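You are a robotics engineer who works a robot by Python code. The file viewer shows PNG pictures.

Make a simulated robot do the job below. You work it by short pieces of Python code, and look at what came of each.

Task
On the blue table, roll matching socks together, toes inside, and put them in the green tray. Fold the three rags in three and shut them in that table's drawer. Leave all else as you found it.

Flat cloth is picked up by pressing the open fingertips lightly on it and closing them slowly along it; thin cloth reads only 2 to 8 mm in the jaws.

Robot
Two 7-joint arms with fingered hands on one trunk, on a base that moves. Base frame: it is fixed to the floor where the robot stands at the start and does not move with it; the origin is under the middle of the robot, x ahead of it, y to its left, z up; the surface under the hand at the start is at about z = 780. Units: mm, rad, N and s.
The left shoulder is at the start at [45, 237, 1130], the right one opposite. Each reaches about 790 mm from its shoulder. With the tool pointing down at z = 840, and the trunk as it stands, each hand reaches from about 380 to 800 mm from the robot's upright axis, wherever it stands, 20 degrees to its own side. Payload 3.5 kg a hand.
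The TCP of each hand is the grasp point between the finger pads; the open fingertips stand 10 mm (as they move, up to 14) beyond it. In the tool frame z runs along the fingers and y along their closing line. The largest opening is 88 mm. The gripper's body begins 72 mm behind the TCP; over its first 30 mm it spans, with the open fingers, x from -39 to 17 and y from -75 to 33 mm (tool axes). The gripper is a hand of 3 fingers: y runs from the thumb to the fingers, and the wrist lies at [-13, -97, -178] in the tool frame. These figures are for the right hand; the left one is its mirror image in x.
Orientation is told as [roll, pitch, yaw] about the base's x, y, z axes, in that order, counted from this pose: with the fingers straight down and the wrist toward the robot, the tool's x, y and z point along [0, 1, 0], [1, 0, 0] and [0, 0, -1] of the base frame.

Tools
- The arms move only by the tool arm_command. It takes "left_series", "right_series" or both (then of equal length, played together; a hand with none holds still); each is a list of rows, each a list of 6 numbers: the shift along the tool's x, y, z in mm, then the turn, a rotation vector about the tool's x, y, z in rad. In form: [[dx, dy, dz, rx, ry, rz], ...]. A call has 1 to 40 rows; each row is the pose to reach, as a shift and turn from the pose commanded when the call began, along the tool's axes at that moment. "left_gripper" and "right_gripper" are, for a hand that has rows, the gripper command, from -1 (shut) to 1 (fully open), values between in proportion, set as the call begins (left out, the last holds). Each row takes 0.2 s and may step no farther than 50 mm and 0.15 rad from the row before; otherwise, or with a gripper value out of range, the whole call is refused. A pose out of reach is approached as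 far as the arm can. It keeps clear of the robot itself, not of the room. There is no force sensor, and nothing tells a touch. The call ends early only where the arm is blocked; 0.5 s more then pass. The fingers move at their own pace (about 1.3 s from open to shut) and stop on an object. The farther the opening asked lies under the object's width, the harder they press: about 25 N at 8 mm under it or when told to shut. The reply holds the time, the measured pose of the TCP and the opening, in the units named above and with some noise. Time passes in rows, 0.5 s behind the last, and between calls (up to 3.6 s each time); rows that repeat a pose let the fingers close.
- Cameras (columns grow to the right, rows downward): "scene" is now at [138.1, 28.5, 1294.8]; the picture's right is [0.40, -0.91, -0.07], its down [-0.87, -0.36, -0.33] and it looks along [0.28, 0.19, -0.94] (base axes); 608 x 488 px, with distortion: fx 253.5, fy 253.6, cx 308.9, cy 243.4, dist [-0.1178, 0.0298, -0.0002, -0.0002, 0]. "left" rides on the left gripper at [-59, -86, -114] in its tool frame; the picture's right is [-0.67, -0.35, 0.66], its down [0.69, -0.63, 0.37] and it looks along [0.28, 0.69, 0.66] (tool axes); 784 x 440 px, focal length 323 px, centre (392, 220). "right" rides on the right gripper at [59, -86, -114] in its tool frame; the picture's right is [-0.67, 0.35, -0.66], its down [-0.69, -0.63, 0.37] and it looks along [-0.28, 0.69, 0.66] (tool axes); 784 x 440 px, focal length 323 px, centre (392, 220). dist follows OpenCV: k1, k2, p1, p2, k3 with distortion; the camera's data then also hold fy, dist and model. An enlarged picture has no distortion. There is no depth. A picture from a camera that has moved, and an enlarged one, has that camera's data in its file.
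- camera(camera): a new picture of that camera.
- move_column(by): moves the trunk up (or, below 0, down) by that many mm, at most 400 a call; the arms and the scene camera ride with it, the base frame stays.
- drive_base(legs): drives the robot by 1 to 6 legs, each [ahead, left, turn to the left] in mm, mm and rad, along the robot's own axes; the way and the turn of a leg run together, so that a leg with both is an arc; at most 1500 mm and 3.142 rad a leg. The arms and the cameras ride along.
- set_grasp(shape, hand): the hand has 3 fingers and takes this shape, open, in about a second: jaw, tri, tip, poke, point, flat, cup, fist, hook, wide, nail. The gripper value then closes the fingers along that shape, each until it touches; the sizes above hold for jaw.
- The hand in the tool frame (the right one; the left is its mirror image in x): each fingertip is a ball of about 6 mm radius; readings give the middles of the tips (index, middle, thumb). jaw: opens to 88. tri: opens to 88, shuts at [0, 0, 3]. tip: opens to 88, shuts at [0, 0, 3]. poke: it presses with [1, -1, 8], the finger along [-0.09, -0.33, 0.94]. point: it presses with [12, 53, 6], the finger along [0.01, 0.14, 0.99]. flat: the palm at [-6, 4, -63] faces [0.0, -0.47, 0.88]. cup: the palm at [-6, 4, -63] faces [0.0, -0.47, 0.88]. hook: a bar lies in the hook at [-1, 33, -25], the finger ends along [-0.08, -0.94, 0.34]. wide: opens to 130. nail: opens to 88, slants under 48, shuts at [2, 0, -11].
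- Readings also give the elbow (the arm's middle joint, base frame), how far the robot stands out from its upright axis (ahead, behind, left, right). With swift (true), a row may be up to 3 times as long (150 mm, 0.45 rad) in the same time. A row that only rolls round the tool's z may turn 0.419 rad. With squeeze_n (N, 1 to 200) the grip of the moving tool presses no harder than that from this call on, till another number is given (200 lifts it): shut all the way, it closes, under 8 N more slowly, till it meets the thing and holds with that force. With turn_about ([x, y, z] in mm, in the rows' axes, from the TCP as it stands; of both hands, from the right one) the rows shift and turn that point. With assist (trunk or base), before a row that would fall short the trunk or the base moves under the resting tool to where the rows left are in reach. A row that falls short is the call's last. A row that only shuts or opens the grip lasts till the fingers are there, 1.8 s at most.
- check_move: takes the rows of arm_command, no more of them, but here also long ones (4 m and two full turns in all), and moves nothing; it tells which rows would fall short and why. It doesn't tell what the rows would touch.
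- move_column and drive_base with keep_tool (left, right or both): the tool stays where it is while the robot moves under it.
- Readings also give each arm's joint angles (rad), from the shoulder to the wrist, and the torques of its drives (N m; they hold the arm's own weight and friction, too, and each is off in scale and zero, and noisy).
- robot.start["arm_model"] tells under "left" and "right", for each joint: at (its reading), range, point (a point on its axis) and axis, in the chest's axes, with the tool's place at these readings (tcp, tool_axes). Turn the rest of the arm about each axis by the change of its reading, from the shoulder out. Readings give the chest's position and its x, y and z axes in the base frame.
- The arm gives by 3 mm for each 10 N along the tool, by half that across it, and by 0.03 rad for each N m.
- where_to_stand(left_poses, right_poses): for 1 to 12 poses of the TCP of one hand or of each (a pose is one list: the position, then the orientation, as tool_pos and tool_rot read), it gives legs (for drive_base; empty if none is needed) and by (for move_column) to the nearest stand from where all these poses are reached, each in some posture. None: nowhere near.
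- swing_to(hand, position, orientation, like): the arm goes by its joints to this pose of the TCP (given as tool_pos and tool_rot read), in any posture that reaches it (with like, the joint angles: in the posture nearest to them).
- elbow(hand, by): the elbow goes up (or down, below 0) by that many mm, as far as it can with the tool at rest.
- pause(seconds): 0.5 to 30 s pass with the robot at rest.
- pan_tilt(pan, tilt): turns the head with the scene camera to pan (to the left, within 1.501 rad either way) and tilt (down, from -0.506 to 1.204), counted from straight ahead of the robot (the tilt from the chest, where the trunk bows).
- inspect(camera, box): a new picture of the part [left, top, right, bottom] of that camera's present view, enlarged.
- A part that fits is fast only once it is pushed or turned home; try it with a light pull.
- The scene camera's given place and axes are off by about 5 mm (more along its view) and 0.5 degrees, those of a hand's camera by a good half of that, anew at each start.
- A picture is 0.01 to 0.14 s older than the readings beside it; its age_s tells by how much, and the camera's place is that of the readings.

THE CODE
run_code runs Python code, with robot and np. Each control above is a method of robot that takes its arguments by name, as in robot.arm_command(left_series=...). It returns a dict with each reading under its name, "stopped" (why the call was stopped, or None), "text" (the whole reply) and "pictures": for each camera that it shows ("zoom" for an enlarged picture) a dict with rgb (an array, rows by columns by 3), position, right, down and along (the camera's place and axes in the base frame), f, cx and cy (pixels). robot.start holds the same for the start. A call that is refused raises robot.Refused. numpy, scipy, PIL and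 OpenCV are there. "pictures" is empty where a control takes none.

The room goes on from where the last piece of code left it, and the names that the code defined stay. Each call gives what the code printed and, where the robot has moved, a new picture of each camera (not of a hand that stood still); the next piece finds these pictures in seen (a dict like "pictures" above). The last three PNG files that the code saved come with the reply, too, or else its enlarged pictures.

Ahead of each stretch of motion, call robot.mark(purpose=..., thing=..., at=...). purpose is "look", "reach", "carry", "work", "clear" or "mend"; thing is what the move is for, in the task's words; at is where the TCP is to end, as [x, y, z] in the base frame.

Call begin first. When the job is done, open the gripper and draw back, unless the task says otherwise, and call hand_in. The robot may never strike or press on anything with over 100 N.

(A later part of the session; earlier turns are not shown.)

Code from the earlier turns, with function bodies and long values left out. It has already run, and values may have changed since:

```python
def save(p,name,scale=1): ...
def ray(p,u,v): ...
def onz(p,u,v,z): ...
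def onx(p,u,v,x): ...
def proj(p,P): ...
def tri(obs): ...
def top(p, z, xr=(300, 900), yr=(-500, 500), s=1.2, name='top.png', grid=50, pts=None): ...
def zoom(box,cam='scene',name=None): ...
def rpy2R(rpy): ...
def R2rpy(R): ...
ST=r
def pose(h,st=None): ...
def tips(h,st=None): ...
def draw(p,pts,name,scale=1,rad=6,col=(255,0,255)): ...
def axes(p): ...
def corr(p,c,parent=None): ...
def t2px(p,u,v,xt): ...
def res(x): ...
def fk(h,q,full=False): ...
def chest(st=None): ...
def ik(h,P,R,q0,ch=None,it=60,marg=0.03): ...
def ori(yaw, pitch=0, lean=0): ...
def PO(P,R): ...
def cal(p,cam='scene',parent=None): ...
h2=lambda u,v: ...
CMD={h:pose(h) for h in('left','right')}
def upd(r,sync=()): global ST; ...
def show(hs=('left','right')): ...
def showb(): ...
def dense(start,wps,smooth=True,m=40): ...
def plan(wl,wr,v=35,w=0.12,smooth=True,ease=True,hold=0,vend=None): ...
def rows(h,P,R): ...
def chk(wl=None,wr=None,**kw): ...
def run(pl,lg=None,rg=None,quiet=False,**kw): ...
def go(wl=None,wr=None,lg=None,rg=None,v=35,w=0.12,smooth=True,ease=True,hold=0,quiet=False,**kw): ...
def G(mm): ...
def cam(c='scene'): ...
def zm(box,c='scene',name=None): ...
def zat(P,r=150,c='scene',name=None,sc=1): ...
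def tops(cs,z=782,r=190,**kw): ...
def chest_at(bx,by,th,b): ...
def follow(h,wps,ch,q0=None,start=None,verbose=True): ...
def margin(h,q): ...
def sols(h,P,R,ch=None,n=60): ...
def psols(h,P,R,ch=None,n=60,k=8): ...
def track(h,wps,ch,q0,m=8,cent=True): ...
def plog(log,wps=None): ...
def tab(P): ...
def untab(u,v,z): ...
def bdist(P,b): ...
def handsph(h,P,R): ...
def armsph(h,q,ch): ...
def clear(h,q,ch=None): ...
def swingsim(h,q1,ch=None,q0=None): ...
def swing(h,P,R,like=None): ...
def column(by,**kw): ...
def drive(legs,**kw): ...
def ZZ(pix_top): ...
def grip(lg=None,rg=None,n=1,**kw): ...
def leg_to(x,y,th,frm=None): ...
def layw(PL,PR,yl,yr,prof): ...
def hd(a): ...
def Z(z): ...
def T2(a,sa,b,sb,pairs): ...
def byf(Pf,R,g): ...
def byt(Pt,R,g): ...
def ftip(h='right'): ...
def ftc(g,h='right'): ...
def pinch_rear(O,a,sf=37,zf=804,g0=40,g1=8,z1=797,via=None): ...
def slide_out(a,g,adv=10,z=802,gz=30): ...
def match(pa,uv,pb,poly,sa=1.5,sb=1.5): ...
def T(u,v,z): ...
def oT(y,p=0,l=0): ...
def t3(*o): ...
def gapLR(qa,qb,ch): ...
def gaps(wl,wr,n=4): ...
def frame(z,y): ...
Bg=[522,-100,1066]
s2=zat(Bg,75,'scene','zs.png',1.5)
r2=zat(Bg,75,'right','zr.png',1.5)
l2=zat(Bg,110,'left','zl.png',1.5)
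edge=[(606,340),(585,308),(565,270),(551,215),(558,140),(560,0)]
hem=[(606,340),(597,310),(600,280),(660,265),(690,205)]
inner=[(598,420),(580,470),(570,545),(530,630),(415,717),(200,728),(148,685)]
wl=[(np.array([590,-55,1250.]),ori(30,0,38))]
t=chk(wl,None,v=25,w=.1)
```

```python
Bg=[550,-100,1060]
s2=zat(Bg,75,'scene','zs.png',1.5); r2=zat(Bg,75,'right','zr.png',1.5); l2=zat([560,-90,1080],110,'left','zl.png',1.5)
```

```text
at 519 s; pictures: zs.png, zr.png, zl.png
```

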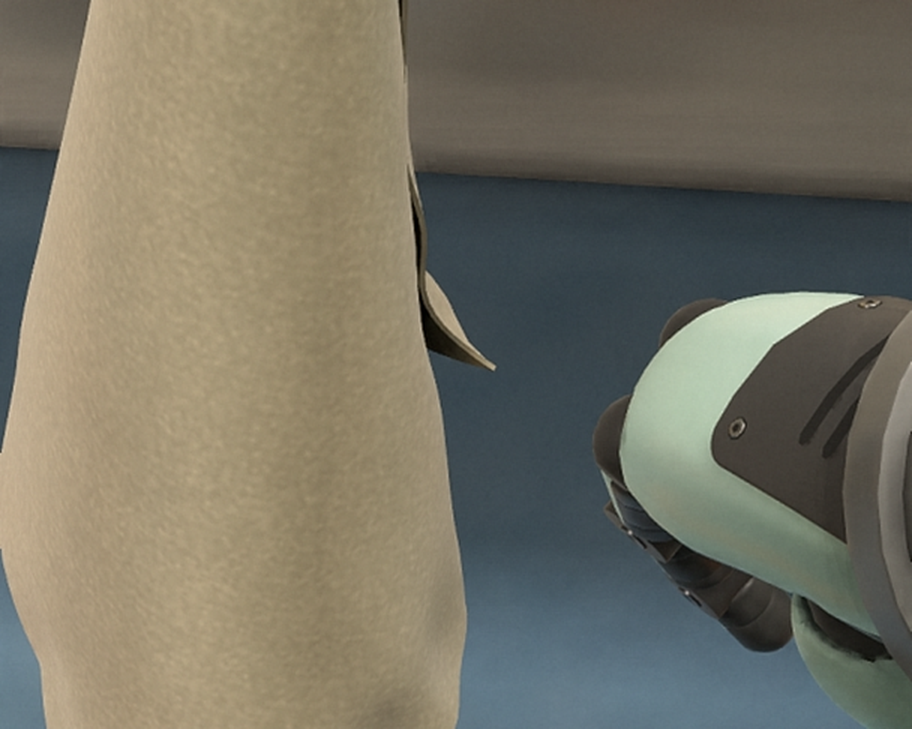

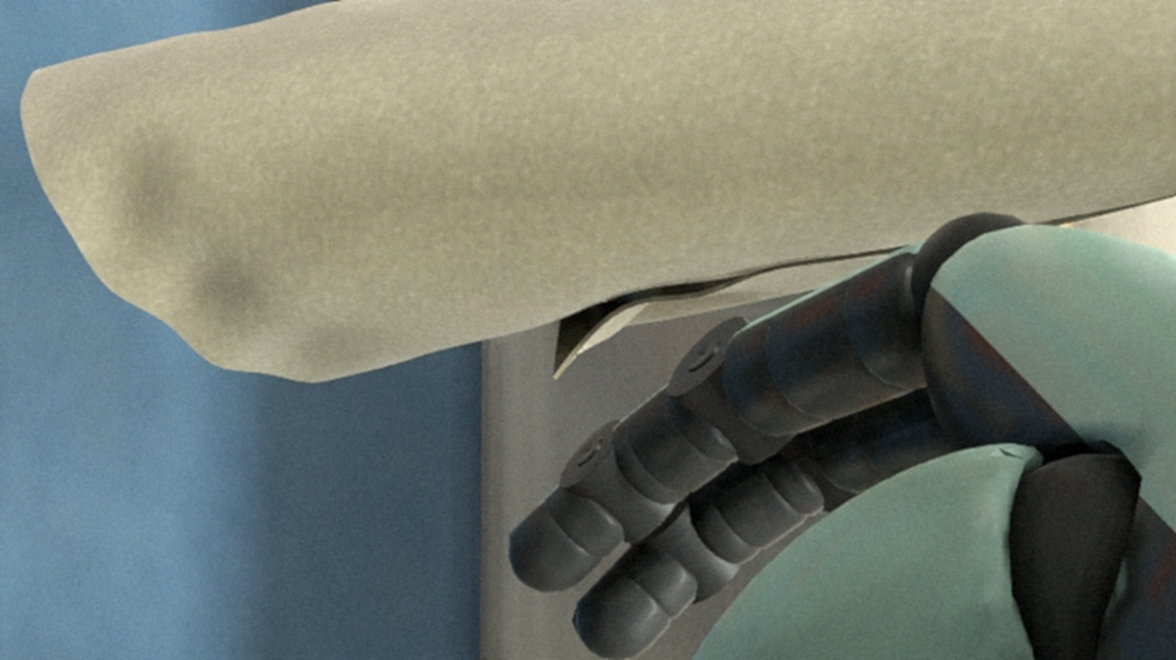

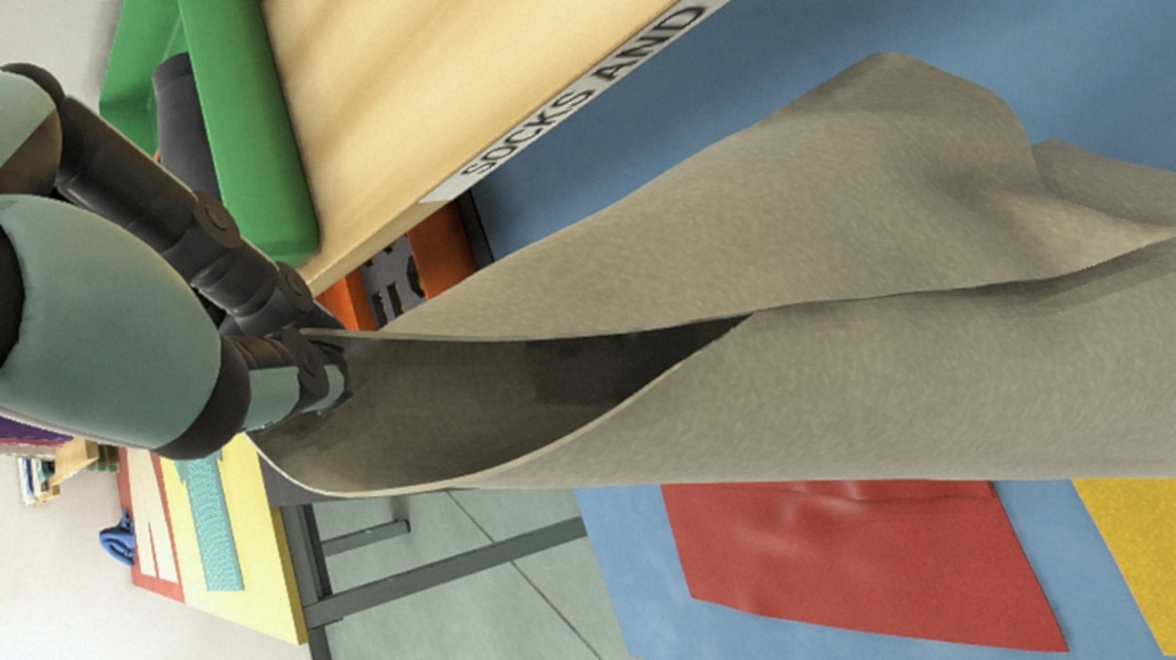

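```python
print('P3',t3((s2,495,369),(r2,556,379)))
edge=[(495,369),(465,347),(435,318),(422,285),(424,240),(412,180)]
for uv in [(1170,238),(1120,257),(1060,276),(980,286),(900,293),(800,304)]: print('edge l',match(l2,uv,s2,edge))
edger=[(556,379),(580,345),(612,315),(650,298),(710,290),(770,270),(900,250)]
for uv in [(1170,238),(1120,257),(1060,276),(980,286),(900,293)]: print('edge lr',match(l2,uv,r2,edger))
hem=[(495,369),(460,361),(428,348)]; hemr=[(556,379),(556,350),(560,320)]
for uv in [(1170,226),(1110,213),(1050,192)]: print('hem',match(l2,uv,s2,hem),match(l2,uv,r2,hemr))
sil=[(428,350),(445,430),(455,520),(467,610)]
for uv in [(560,320),(500,337),(420,357)]: print('sil',match(r2,uv,s2,sil))
```

```text
P3 (array([ 570.6, -106.2, 1039.9]), [0.2, 0.2])
edge l (array([ 574.3, -101. , 1040.8]), 0.1, array([472., 352.]))
edge l (array([ 572.5,  -94.5, 1049.6]), 0.0, array([443., 326.]))
edge l (array([ 571.2,  -89.6, 1066.3]), 0.0, array([423., 271.]))
edge l (array([ 573.,  -86., 1090.]), 0.4, array([412., 180.]))
edge l (array([ 572.8,  -80.4, 1095.7]), 7.5, array([412., 180.]))
edge l (array([ 571.1,  -74. , 1106.3]), 17.2, array([412., 180.]))
edge lr (array([ 574.3, -100.9, 1041.1]), 0.0, array([568., 361.]))
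edge lr (array([ 572.5,  -94.4, 1049.3]), 0.0, array([594., 332.]))
edge lr (array([ 571.2,  -88.4, 1063.6]), 0.0, array([645., 300.]))
edge lr (array([ 573.1,  -85.1, 1089.1]), 0.0, array([747., 278.]))
edge lr (array([ 575.5,  -82.7, 1113.9]), 0.1, array([855., 257.]))
hem (array([ 577. ,  -99.9, 1034.9]), 0.1, array([467., 363.])) (array([ 577. , -100.3, 1036. ]), 0.1, array([556., 363.]))
hem (array([ 583.3,  -90.5, 1032.1]), 0.4, array([428., 348.])) (array([ 583.4,  -90.5, 1032.8]), 0.0, array([558., 331.]))
hem (array([ 590.9,  -85.5, 1028.3]), 5.7, array([428., 348.])) (array([ 592.8,  -82.6, 1028.7]), 2.5, array([560., 320.]))
sil (array([ 561.2,  -93.7, 1045.9]), 0.0, array([433., 375.]))
sil (array([ 557.4,  -97.3, 1031.4]), 0.0, array([446., 436.]))
sil (array([ 557.9, -100.2, 1007.4]), 0.0, array([454., 511.]))
at 519 s; pictures: none, as the robot has not moved
```

```python
wl=[(np.array([575,-70,1245.]),ori(32,-40,-8))]
t=chk(wl,None,v=25,w=.12)
if 'short' not in t:
    robot.mark(purpose='work',thing='white rag (present its second corner)',at=wl[0][0].tolist())
    go(wl,None,v=25,w=.12)
```

```text
10 rows: every row is in reach
left fingertips at the last pose, as now bent (base frame): [[576.0, -75.0, 1244.0], [568.0, -64.0, 1241.0], [570.0, -74.0, 1247.0]]
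left [ 574.8  -69.5 1245.3] rpy [-13.  39.  25.] err [-0.2  0.5  0.3] [-0.032 -0.025  0.025] gap 0.0 elbow [356.0, 147.0, 1341.0] q [ 1.81  0.45 -1.02  0.9   2.45 -2.2   2.1 ]
at 522 s; pictures: scene, left
```

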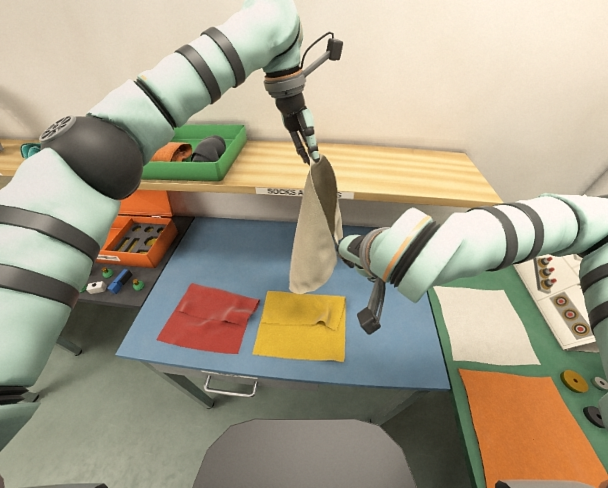

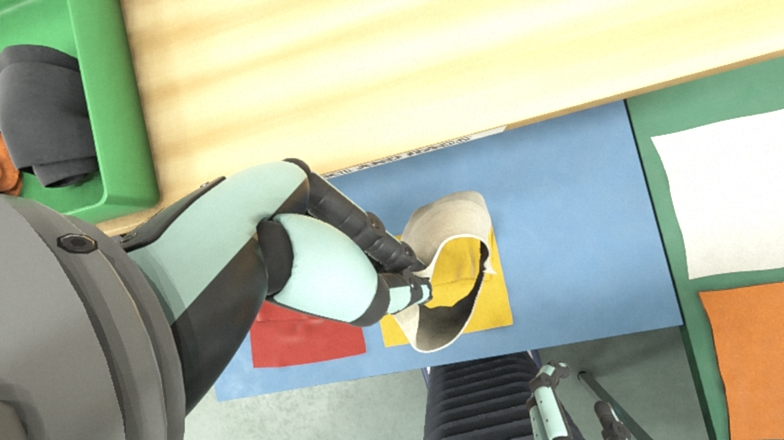

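```python
Bg=[535,-100,1070]
s2=zat(Bg,130,'scene','zs.png',1.5); r2=zat(Bg,95,'right','zr.png',1.5); l2=zat([550,-90,1080],130,'left','zl.png',1.5)
```

```text
at 525 s; pictures: zs.png, zr.png, zl.png
```

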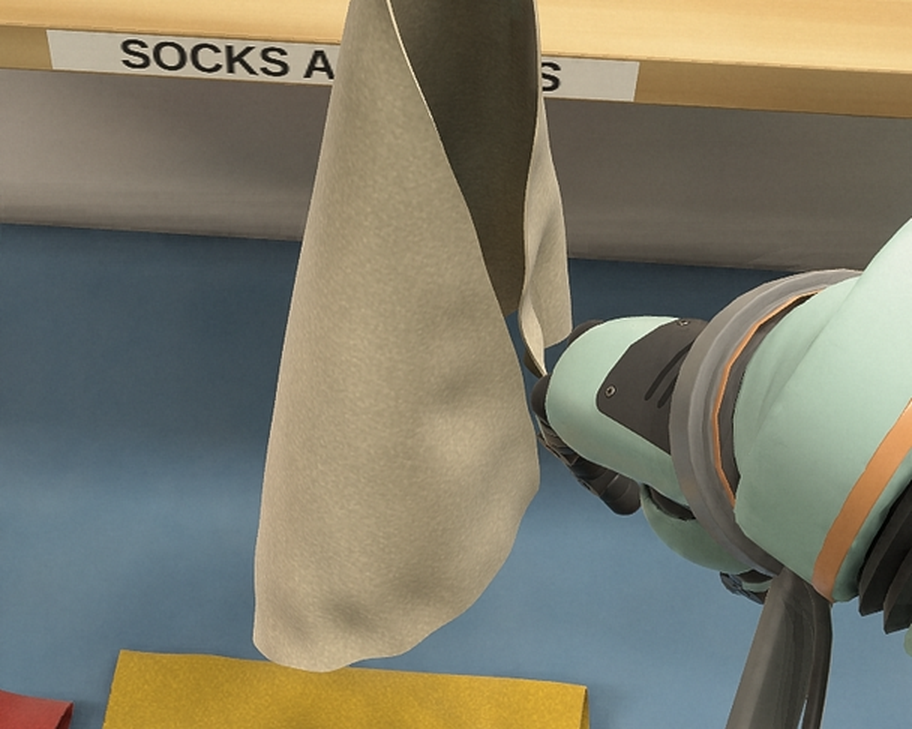

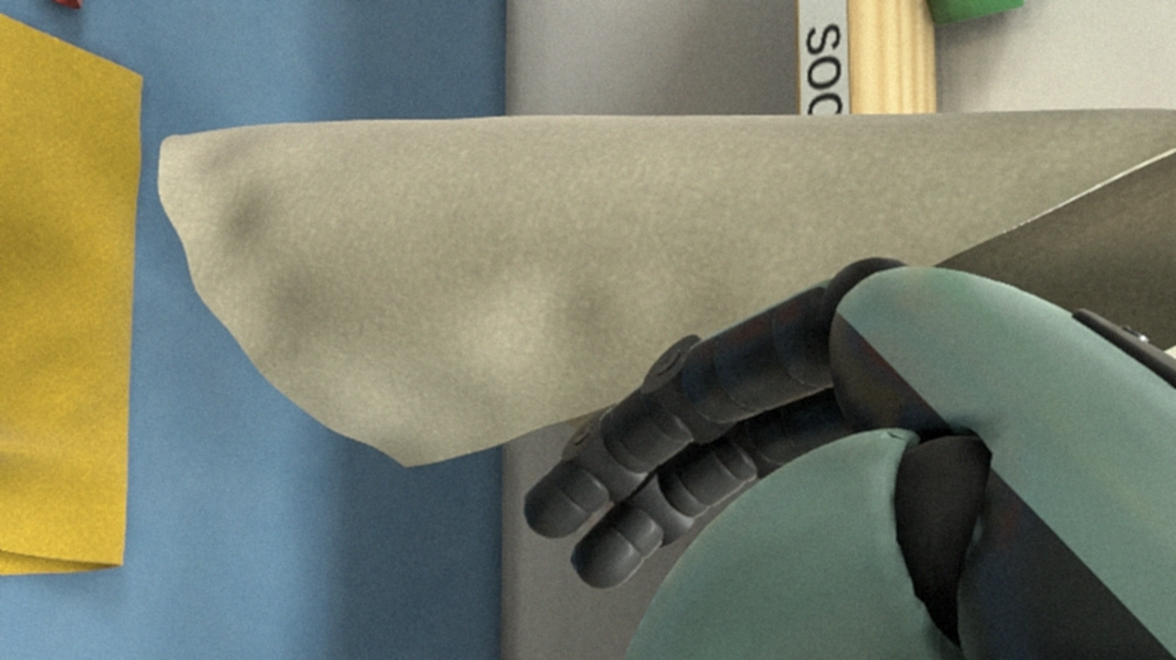

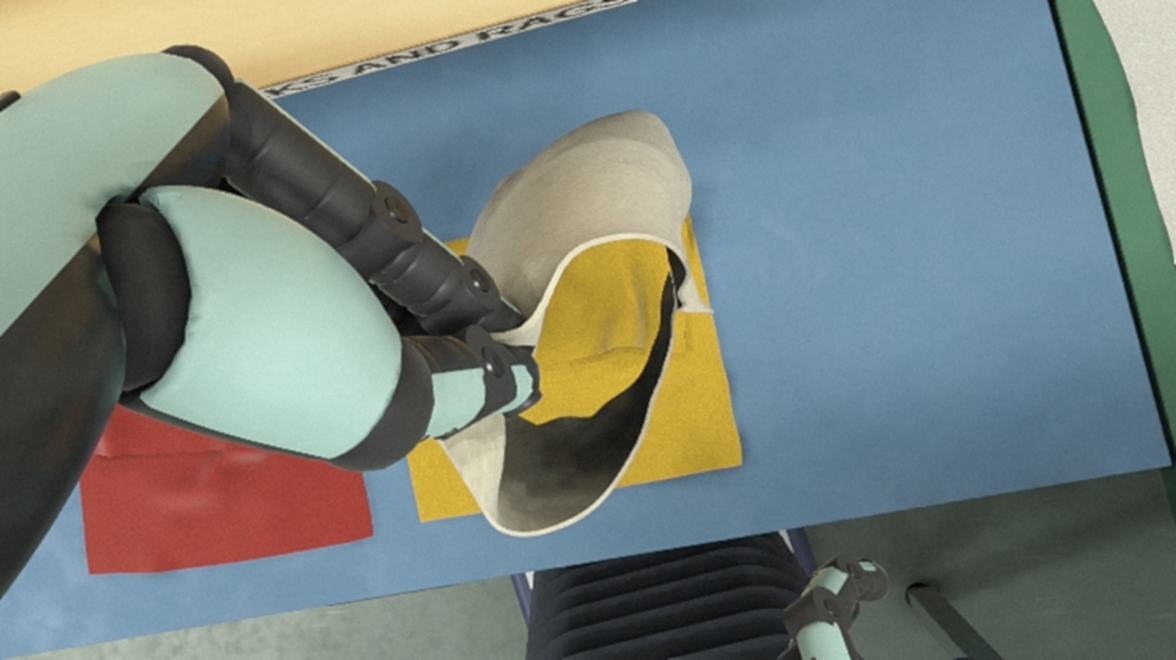

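```python
CMD['left']=pose('left')
qL=np.array(ST['left_joint angles']); ch0=chest()
for P in ([550,-70,1235],[540,-50,1220]):
  for y,p,l in ((28,-62,-8),(20,-65,-8),(15,-70,-10)):
    r=track('left',[(np.array(P,float),ori(y,p,l))],ch0,qL,m=20)[-1]; print(P,(y,p,l),round(r[0]),round(r[2],2),r[3].round(2))
wl=[(np.array([545,-60,1228.]),ori(24,-64,-8))]
t=chk(wl,None,v=25,w=.1)
if 'short' not in t:
    robot.mark(purpose='work',thing='white rag (present its second corner)',at=wl[0][0].tolist())
    go(wl,None,v=25,w=.1)
```

```text
[550, -70, 1235] (28, -62, -8) 0 0.03 [ 1.84  0.19 -0.76  0.26  2.83 -2.8   2.16]
[550, -70, 1235] (20, -65, -8) 12 0.03 [ 1.86  0.14 -0.76  0.15  2.83 -2.83  2.  ]
[550, -70, 1235] (15, -70, -10) 28 0.03 [ 1.86  0.1  -0.75  0.06  2.83 -2.83  1.86]
[540, -50, 1220] (28, -62, -8) 4 0.03 [ 1.68  0.35 -0.8   0.66  2.83 -2.67  2.23]
[540, -50, 1220] (20, -65, -8) 11 0.03 [ 1.86  0.12 -0.8   0.06  2.83 -2.83  1.91]
[540, -50, 1220] (15, -70, -10) 21 0.03 [ 1.83  0.11 -0.76  0.06  2.83 -2.83  1.84]
6 rows: every row is in reach
left fingertips at the last pose, as now bent (base frame): [[545.0, -66.0, 1228.0], [538.0, -54.0, 1225.0], [540.0, -63.0, 1233.0]]
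left [ 547.2  -62.5 1228. ] rpy [-18.  61.   8.] err [ 2.2 -2.5  0. ] [ 0.001 -0.025  0.012] gap 0.0 elbow [349.0, 40.0, 1344.0] q [ 1.92  0.11 -0.78  0.01  2.84 -2.86  2.  ]
at 527 s; pictures: scene, left
```

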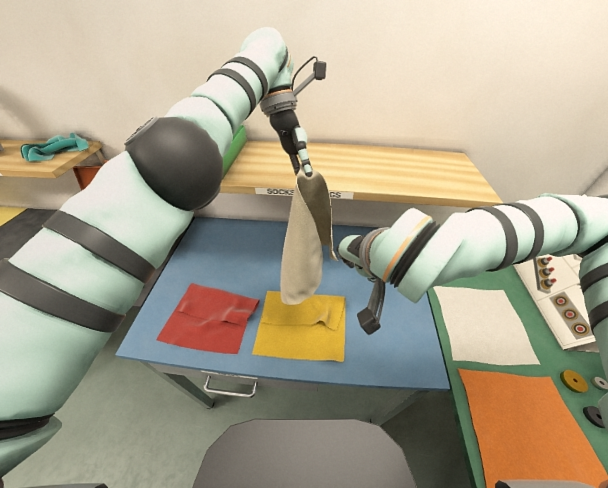

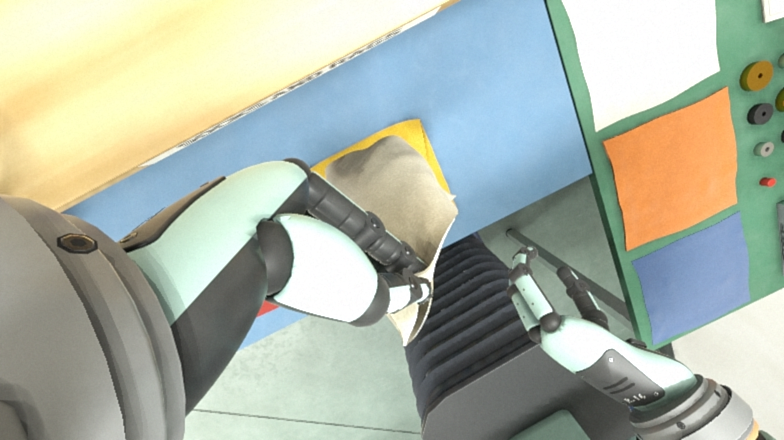

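```python
Bg=[510,-105,1055]
s2=zat(Bg,100,'scene','zs.png',1.5); r2=zat(Bg,80,'right','zr.png',1.5); l2=zat([520,-90,1080],110,'left','zl.png',1.5)
```

```text
at 530 s; pictures: zs.png, zr.png, zl.png
```

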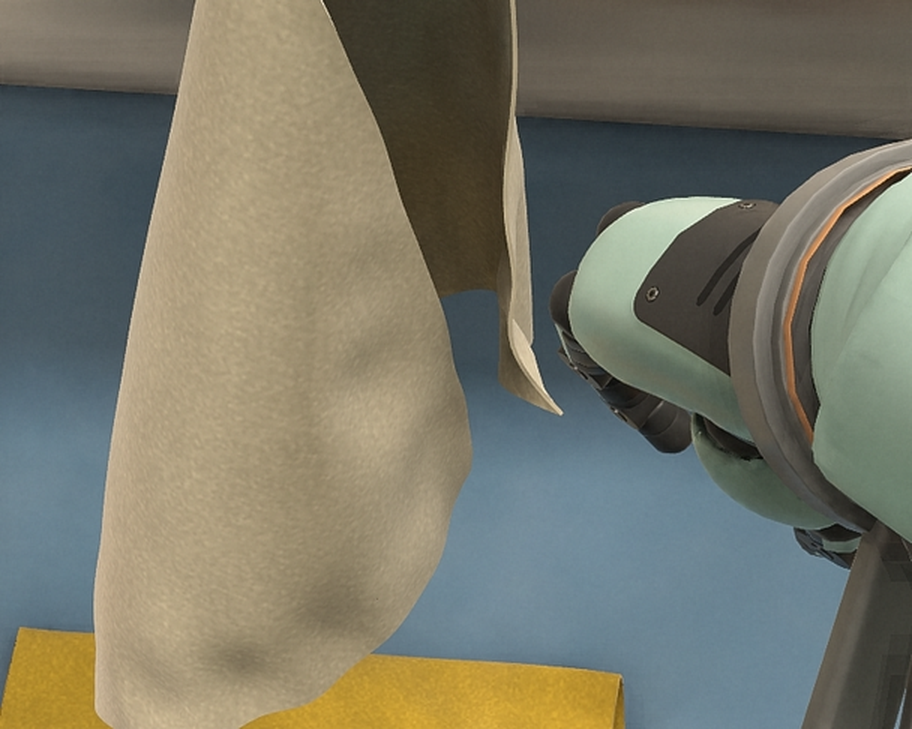

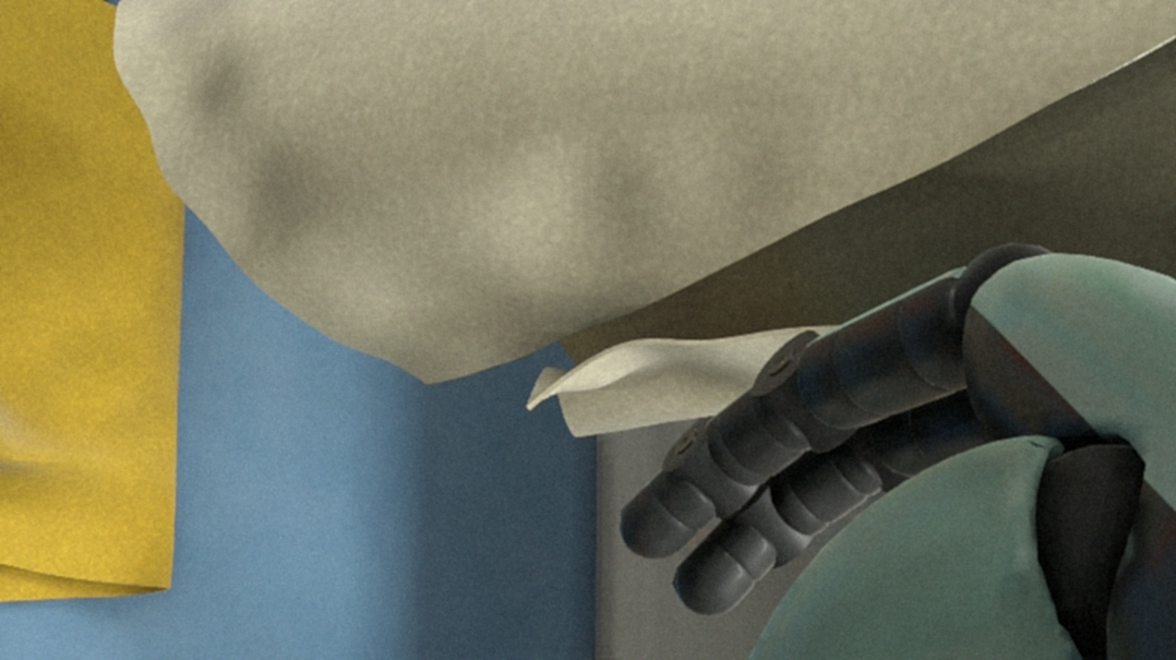

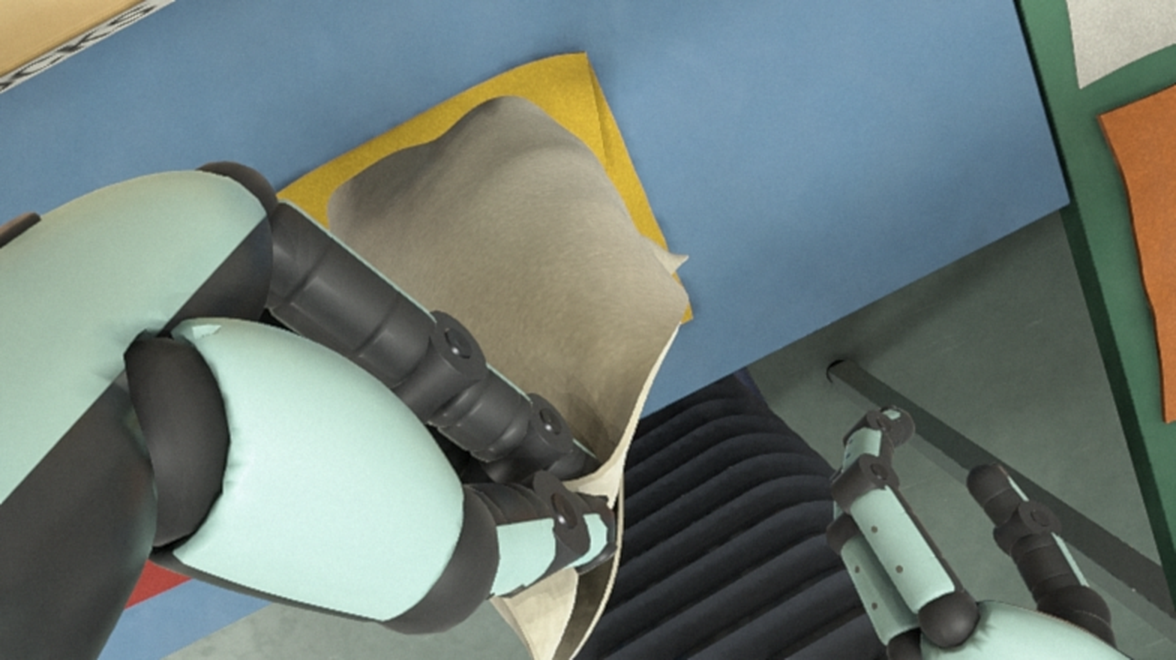

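```python
CMD['left']=pose('left')
print('P3',t3((s2,563,414),(r2,528,409),(l2,689,257)))
edge=[(563,414),(535,385),(512,345),(510,280),(505,200),(512,100),(512,0)]
for uv in [(560,382),(595,356),(640,339),(720,339),(800,328)]: print('edge',match(r2,uv,s2,edge))
hem=[(563,414),(530,403),(499,386),(499,330),(497,290),(440,298)]
for uv in [(535,385),(545,368),(562,372)]: print('hem',match(r2,uv,s2,hem))
le=[(325,5),(380,130),(420,250),(445,320),(472,455)]
for uv in [(430,384),(560,342),(660,300),(830,213),(950,158)]: print('long edge',match(r2,uv,s2,le))
```

```text
P3 (array([ 512.8, -132.1, 1037.2]), [3.0, 9.4, 6.7])
edge (array([ 498.3, -123.4, 1058.8]), 4.2, array([537., 387.]))
edge (array([ 478.6, -123.2, 1081. ]), 4.1, array([538., 388.]))
edge (array([ 464.5, -123.4, 1098.8]), 2.8, array([537., 387.]))
edge (array([ 437.2, -129.6, 1126.6]), 0.0, array([556., 407.]))
edge (array([ 486.4, -116.1, 1118.9]), 0.0, array([509., 269.]))
hem (array([ 525.4, -115.1, 1029.3]), 1.6, array([499., 386.]))
hem (array([ 513.6, -114.5, 1041.8]), 2.5, array([499., 386.]))
hem (array([ 508. , -115.9, 1049.7]), 0.9, array([500., 387.]))
long edge (array([ 537.1, -109.1,  982.1]), 1.4, array([472., 455.]))
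long edge (array([ 520.7, -104. , 1038.8]), 0.1, array([456., 376.]))
long edge (array([ 510.7,  -99.6, 1074.1]), 0.0, array([443., 315.]))
long edge (array([ 493.5,  -91.7, 1122.2]), 0.0, array([413., 229.]))
long edge (array([ 491.9,  -85.4, 1146.3]), 0.0, array([390., 159.]))
at 530 s; pictures: none, as the robot has not moved
```

```python
print(t3((s2,563,414),(l2,689,257)),t3((r2,528,409),(l2,689,257)),t3((s2,563,414),(r2,528,409)))
Bg=[512,-125,1050]
s2=zat(Bg,55,'scene','zs.png',1.5); r2=zat(Bg,55,'right','zr.png',1.5); l2=zat(Bg,80,'left','zl.png',1.5)
```

```text
(array([ 514.3, -136.9, 1035. ]), [1.9, 1.9]) (array([ 513.4, -130.5, 1037.7]), [8.0, 8.0]) (array([ 492.6, -130.6, 1054.9]), [4.8, 4.8])
at 534 s; pictures: zs.png, zr.png, zl.png
```

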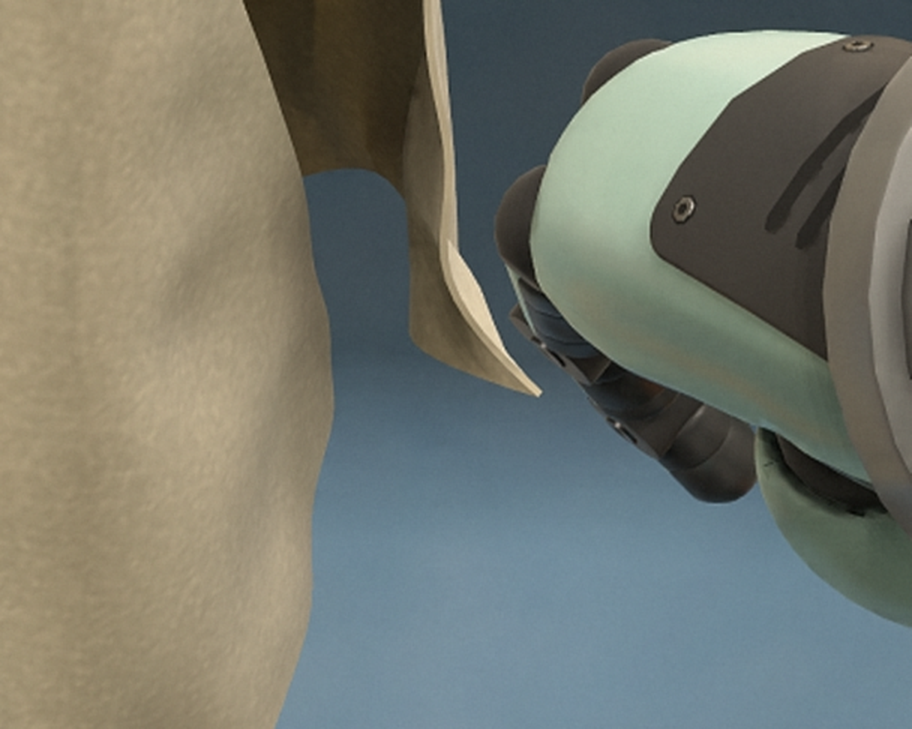

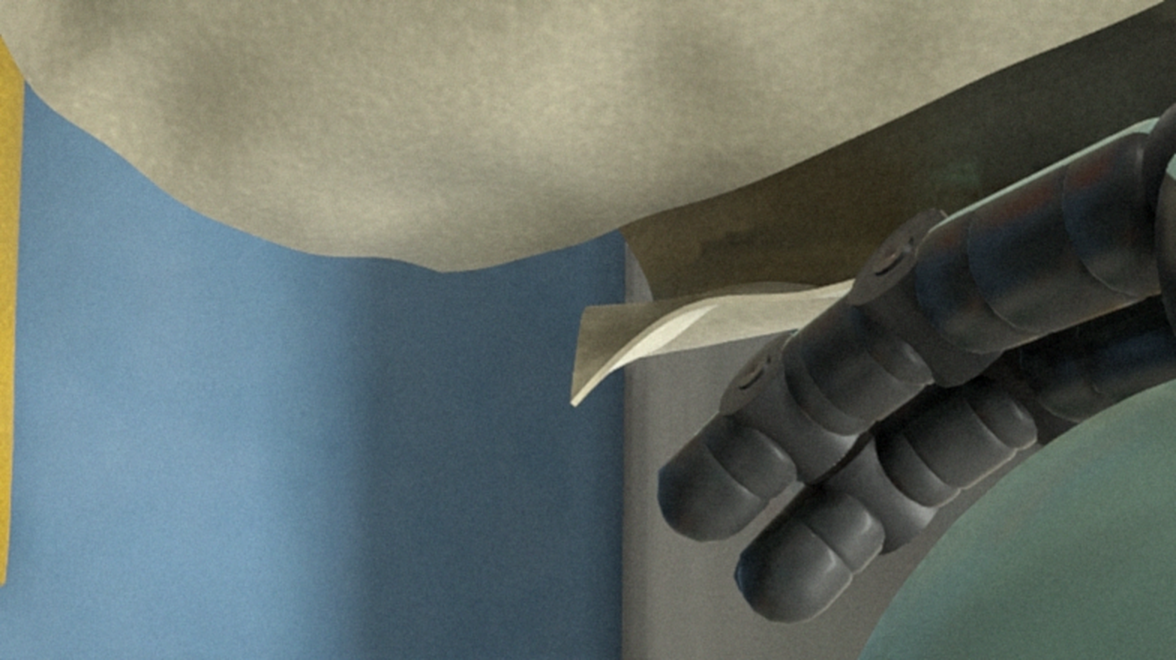

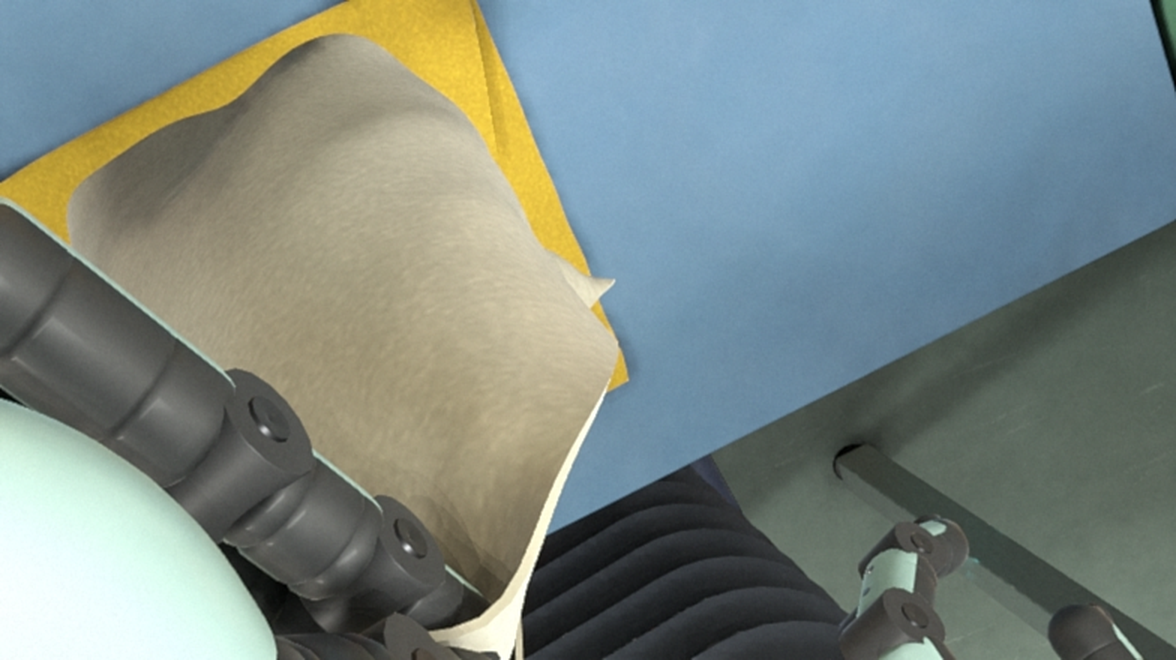

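```python
print('P3',t3((s2,541,394),(r2,574,404),(l2,615,280)),t3((s2,541,394),(r2,574,404)))
edge=[(541,394),(500,352),(463,305),(445,250),(443,170),(432,60),(428,0)]
for uv in [(600,378),(640,342),(700,305),(780,294),(850,283)]: print('edge',match(r2,uv,s2,edge))
print('hemkink',t3((s2,411,340),(r2,583,307)))
le=[(243,0),(300,175),(315,270),(331,340),(333,420),(313,510)]
for uv in [(445,271),(560,248),(625,228),(780,170),(900,115)]: print('long edge',match(r2,uv,s2,le))
```

```text
P3 (array([ 518.3, -136.7, 1041. ]), [1.8, 1.5, 0.5]) (array([ 509.3, -137.2, 1048.9]), [0.1, 0.1])
edge (array([ 507.7, -133.5, 1055.1]), 0.0, array([520., 372.]))
edge (array([ 507.4, -128. , 1062.7]), 0.0, array([487., 336.]))
edge (array([ 489.4, -126.5, 1084.3]), 0.0, array([481., 328.]))
edge (array([ 519.5, -119.4, 1081.4]), 0.0, array([443., 184.]))
edge (array([ 524.8, -117.4, 1091.4]), 0.0, array([437., 109.]))
hemkink (array([ 528.6, -117. , 1036.5]), [0.1, 0.1])
long edge (array([ 541.9, -104.6,  992.9]), 0.1, array([327., 445.]))
long edge (array([ 534. , -104.3, 1027.1]), 0.0, array([331., 346.]))
long edge (array([ 536.8, -101.1, 1039.8]), 0.0, array([317., 277.]))
long edge (array([ 525.4,  -97. , 1078. ]), 0.0, array([294., 157.]))
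long edge (array([ 520.9,  -91.9, 1101.6]), 0.0, array([263.,  60.]))
at 534 s; pictures: none, as the robot has not moved
```

```python
RR=ori(96,-8,-52); PT=np.array([530,-126,1053.]); zt=RR[:,2]
wr=[(PT-72*zt+[0,-10,0],ori(82,-5,-44)),(PT-38*zt,RR),(PT,RR)]
t=chk(None,wr,v=22,w=.13)
if 'short' not in t:
    robot.mark(purpose='reach',thing='second corner of the white rag',at=PT.tolist())
    go(None,wr,rg=G(25),v=22,w=.13)
    r3=zat(PT,60,'right','zr.png',1.5); l3=zat(PT,70,'left','zl.png',1.5); print(tips('right').round())
```

```text
10 rows: every row is in reach
right fingertips at the last pose, as now bent (base frame): [[528.0, -104.0, 1046.0], [538.0, -103.0, 1056.0], [530.0, -146.0, 1054.0]]
right [ 529.1 -124.  1053.4] rpy [-52.   5.  90.] err [-0.9  2.   0.4] [-0.001 -0.003  0.001] gap 24.8 elbow [388.0, -496.0, 1190.0] q [ 1.14  0.92 -1.19  2.24  0.76 -1.23  0.33]
[[ 528. -105. 1046.]
 [ 537. -106. 1058.]
 [ 530. -143. 1054.]]
at 537 s; pictures: scene, right, zr.png, zl.png
```

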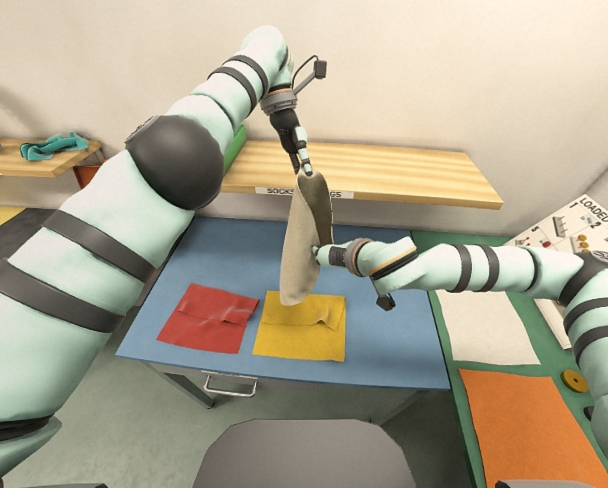

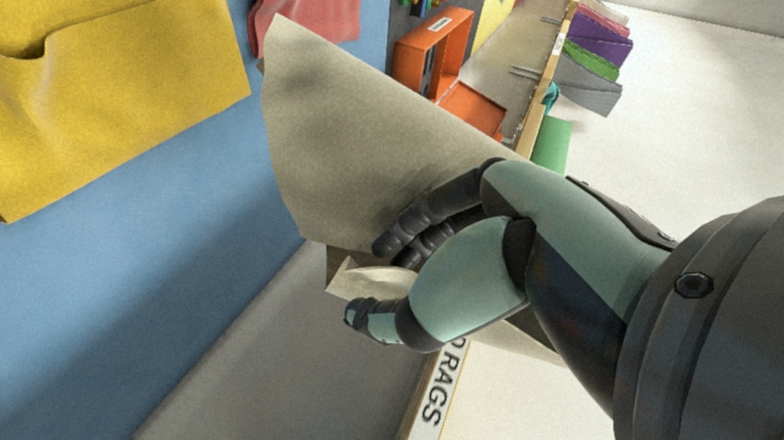

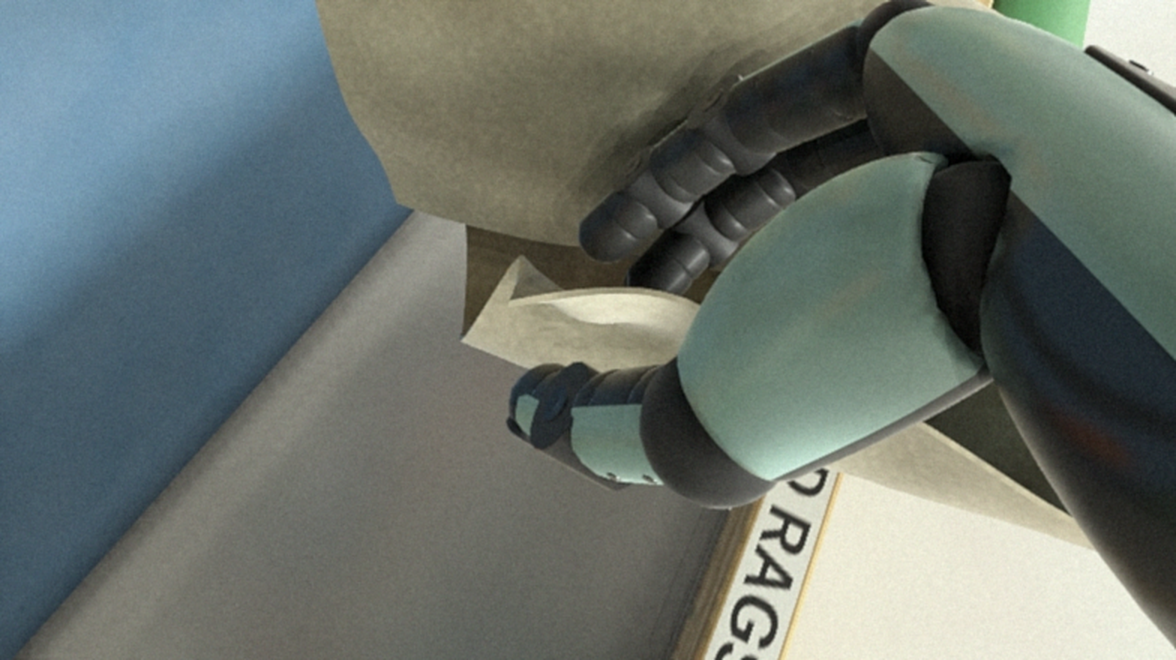

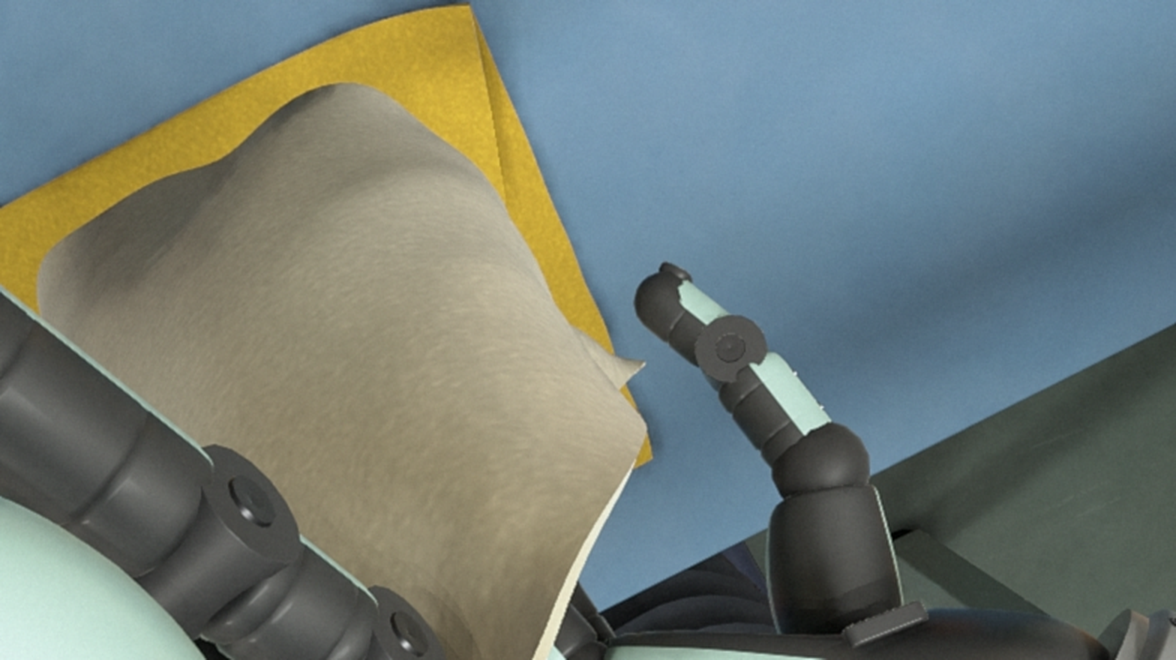

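```python
X=t3((l3,645,364),(r3,512,300)); print(X,(RR.T@(X[0]-pose('right')[0])).round())
robot.mark(purpose='work',thing='second corner of the white rag',at=PT.tolist())
grip(rg=-1,squeeze_n=20)
r3=zat(PT,60,'right','zr.png',1.5); print(np.linalg.norm(pose('left')[0]-pose('right')[0]))
```

```text
(array([ 515.4, -136. , 1043.3]), [0.0, 0.0]) [ 17. -11.  -4.]
right [ 528.5 -124.1 1053.6] rpy [-52.   5.  90.] err [-1.5  1.9  0.6] [-0.    -0.003  0.001] gap 0.0 elbow [388.0, -496.0, 1190.0] q [ 1.14  0.92 -1.19  2.24  0.76 -1.23  0.33]
dt 1.9
186.12369542860486
at 539 s; pictures: scene, right, zr.png
```

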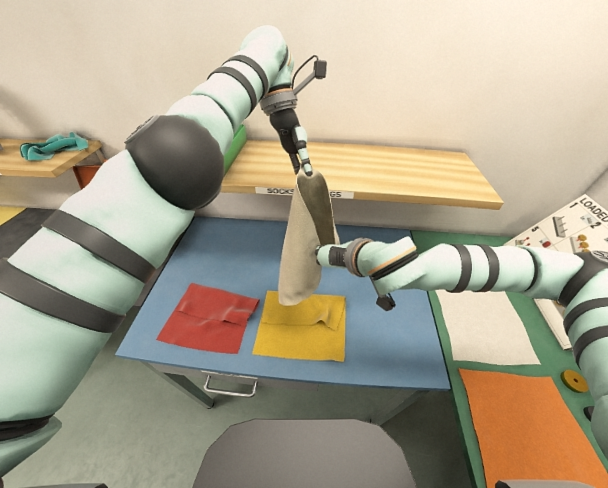

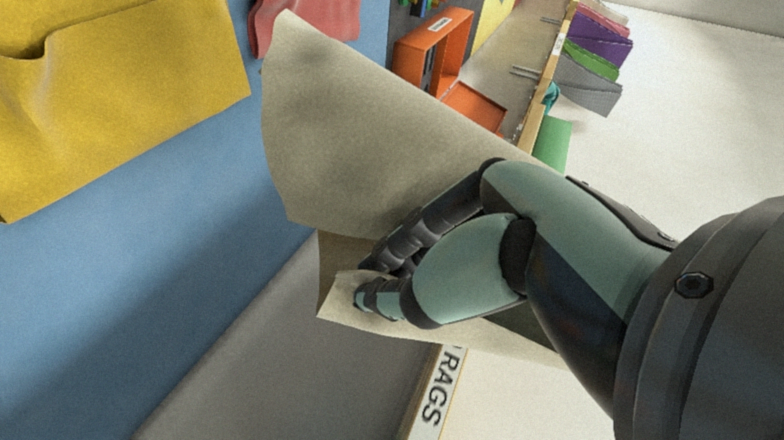

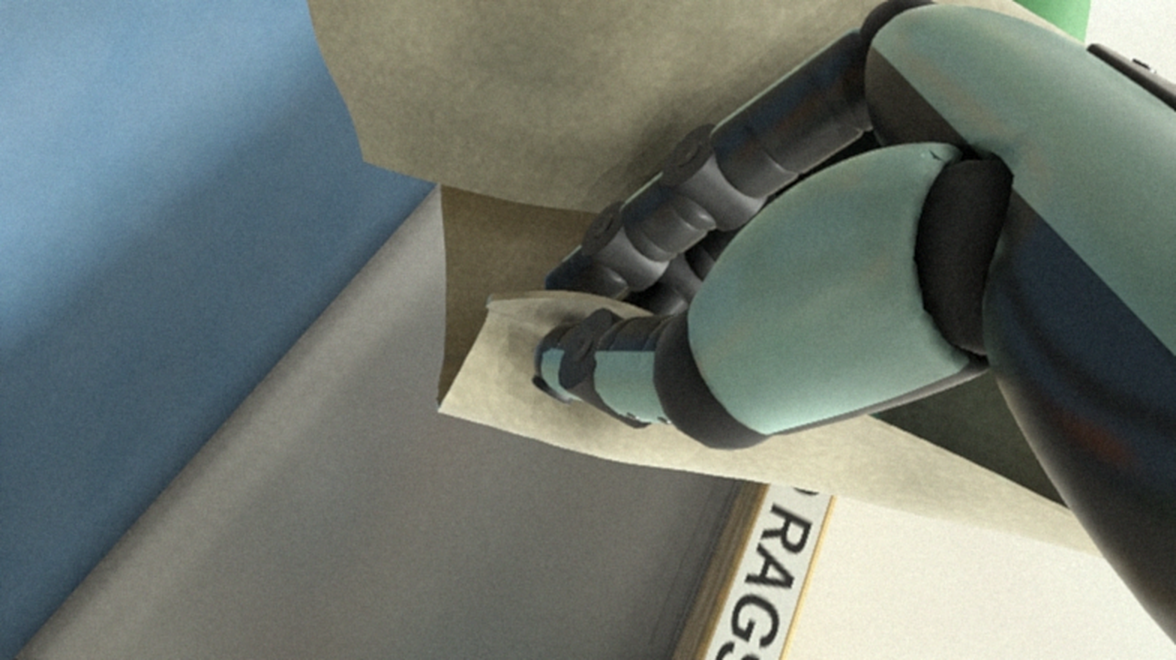

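```python
print([tab(np.array([*p,780.])).round() for p in ((394,-180),(597,-175),(354,-456),(948,-435))])
vL=-208; vR=vL-192
prof=[(130,318),(44,308),(72,268),(180,166),(238,112),(165,20)]
for st in [(-10,-140,-0.2),(-10,-150,-0.1),(0,-130,-0.3),(0,-150,-0.25)]:
  ch=chest_at(*st,46)
  ll=track('left',[(T(u,vL,780+h),oT(-15,0,-20)) for u,h in prof],ch,[1.79,0.89,-1.36,1.92,1.71,-1.71,1.66],m=10)
  rr=track('right',[(T(u,vR,780+h),oT(112,-10)) for u,h in prof],ch,[1.61,0.85,-1.16,1.36,2.69,-1.85,-0.51],m=10)
  print(st,[(round(x[0]),round(x[2],2)) for x in ll],'\n     ',[(round(x[0]),round(x[2],2)) for x in rr],rr[-2][4][3].round())
```

```text
[array([  53., -177.,  780.]), array([ 256., -181.,  780.]), array([  -0., -450.,  780.]), array([ 594., -457.,  780.])]
(-10, -140, -0.2) [(0, 0.48), (0, 0.21), (0, 0.27), (0, 0.67), (0, 0.98), (0, 0.86)] 
      [(0, 0.04), (0, 0.07), (0, 0.17), (0, 0.44), (44, 0.43), (0, 0.4)] [ 294. -420. 1096.]
(-10, -150, -0.1) [(0, 0.56), (0, 0.27), (0, 0.34), (0, 0.76), (0, 1.02), (0, 0.95)] 
      [(0, 0.04), (0, 0.07), (0, 0.18), (0, 0.42), (20, 0.42), (0, 0.44)] [ 319. -421. 1096.]
(0, -130, -0.3) [(0, 0.37), (0, 0.12), (0, 0.17), (0, 0.55), (0, 0.83), (0, 0.74)] 
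      [(0, 0.03), (0, 0.06), (0, 0.16), (0, 0.42), (57, 0.43), (9, 0.27)] [ 279. -418. 1098.]
(0, -150, -0.25) [(0, 0.37), (0, 0.11), (0, 0.17), (0, 0.56), (0, 0.85), (0, 0.75)] 
      [(0, 0.05), (0, 0.08), (0, 0.19), (0, 0.46), (44, 0.43), (0, 0.38)] [ 292. -426. 1097.]
at 539 s; pictures: none, as the robot has not moved
```

```python
for st in [(0,-155,0.047),(0,-155,-0.05),(15,-155,0.0)]:
 for yr,pr_,lr in ((108,-10,-8),(105,-15,-15)):
  ch=chest_at(*st,40)
  ll=track('left',[(T(u,vL,780+h),oT(-20,0,-20)) for u,h in prof],ch,[1.79,0.89,-1.36,1.92,1.71,-1.71,1.66],m=10)
  rr=track('right',[(T(u,vR,780+h),oT(yr+(15 if h<50 else 0),pr_,lr)) for u,h in prof],ch,[1.61,0.85,-1.16,1.36,2.69,-1.85,-0.51],m=10)
  print(st,yr,[(round(x[0]),round(x[2],2)) for x in ll],'\n     ',[(round(x[0]),round(x[2],2)) for x in rr],rr[1][4][3].round())
```

```text
(0, -155, 0.047) 108 [(0, 0.68), (0, 0.37), (0, 0.44), (0, 0.88), (0, 0.84), (0, 0.83)] 
      [(0, 0.17), (0, 0.16), (0, 0.29), (0, 0.52), (0, 0.63), (0, 0.73)] [ 198. -660. 1227.]
(0, -155, 0.047) 105 [(0, 0.68), (0, 0.37), (0, 0.44), (0, 0.88), (0, 0.84), (0, 0.83)] 
      [(0, 0.37), (0, 0.34), (0, 0.41), (0, 0.72), (0, 0.79), (0, 0.87)] [ 176. -666. 1241.]
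(0, -155, -0.05) 108 [(0, 0.58), (0, 0.28), (0, 0.35), (0, 0.77), (0, 0.99), (0, 0.94)] 
      [(0, 0.19), (0, 0.19), (0, 0.31), (0, 0.54), (0, 0.67), (0, 0.77)] [ 200. -657. 1209.]
(0, -155, -0.05) 105 [(0, 0.58), (0, 0.28), (0, 0.35), (0, 0.77), (0, 0.99), (0, 0.94)] 
      [(0, 0.39), (0, 0.38), (0, 0.49), (0, 0.74), (0, 0.82), (0, 0.89)] [ 181. -665. 1220.]
(15, -155, 0.0) 108 [(0, 0.57), (0, 0.28), (0, 0.34), (0, 0.76), (0, 0.94), (0, 0.91)] 
      [(0, 0.18), (0, 0.17), (0, 0.3), (0, 0.53), (0, 0.64), (0, 0.75)] [ 202. -664. 1223.]
(15, -155, 0.0) 105 [(0, 0.57), (0, 0.28), (0, 0.34), (0, 0.76), (0, 0.94), (0, 0.91)] 
      [(0, 0.37), (0, 0.32), (0, 0.39), (0, 0.73), (0, 0.81), (0, 0.89)] [ 182. -670. 1236.]
at 539 s; pictures: none, as the robot has not moved
```

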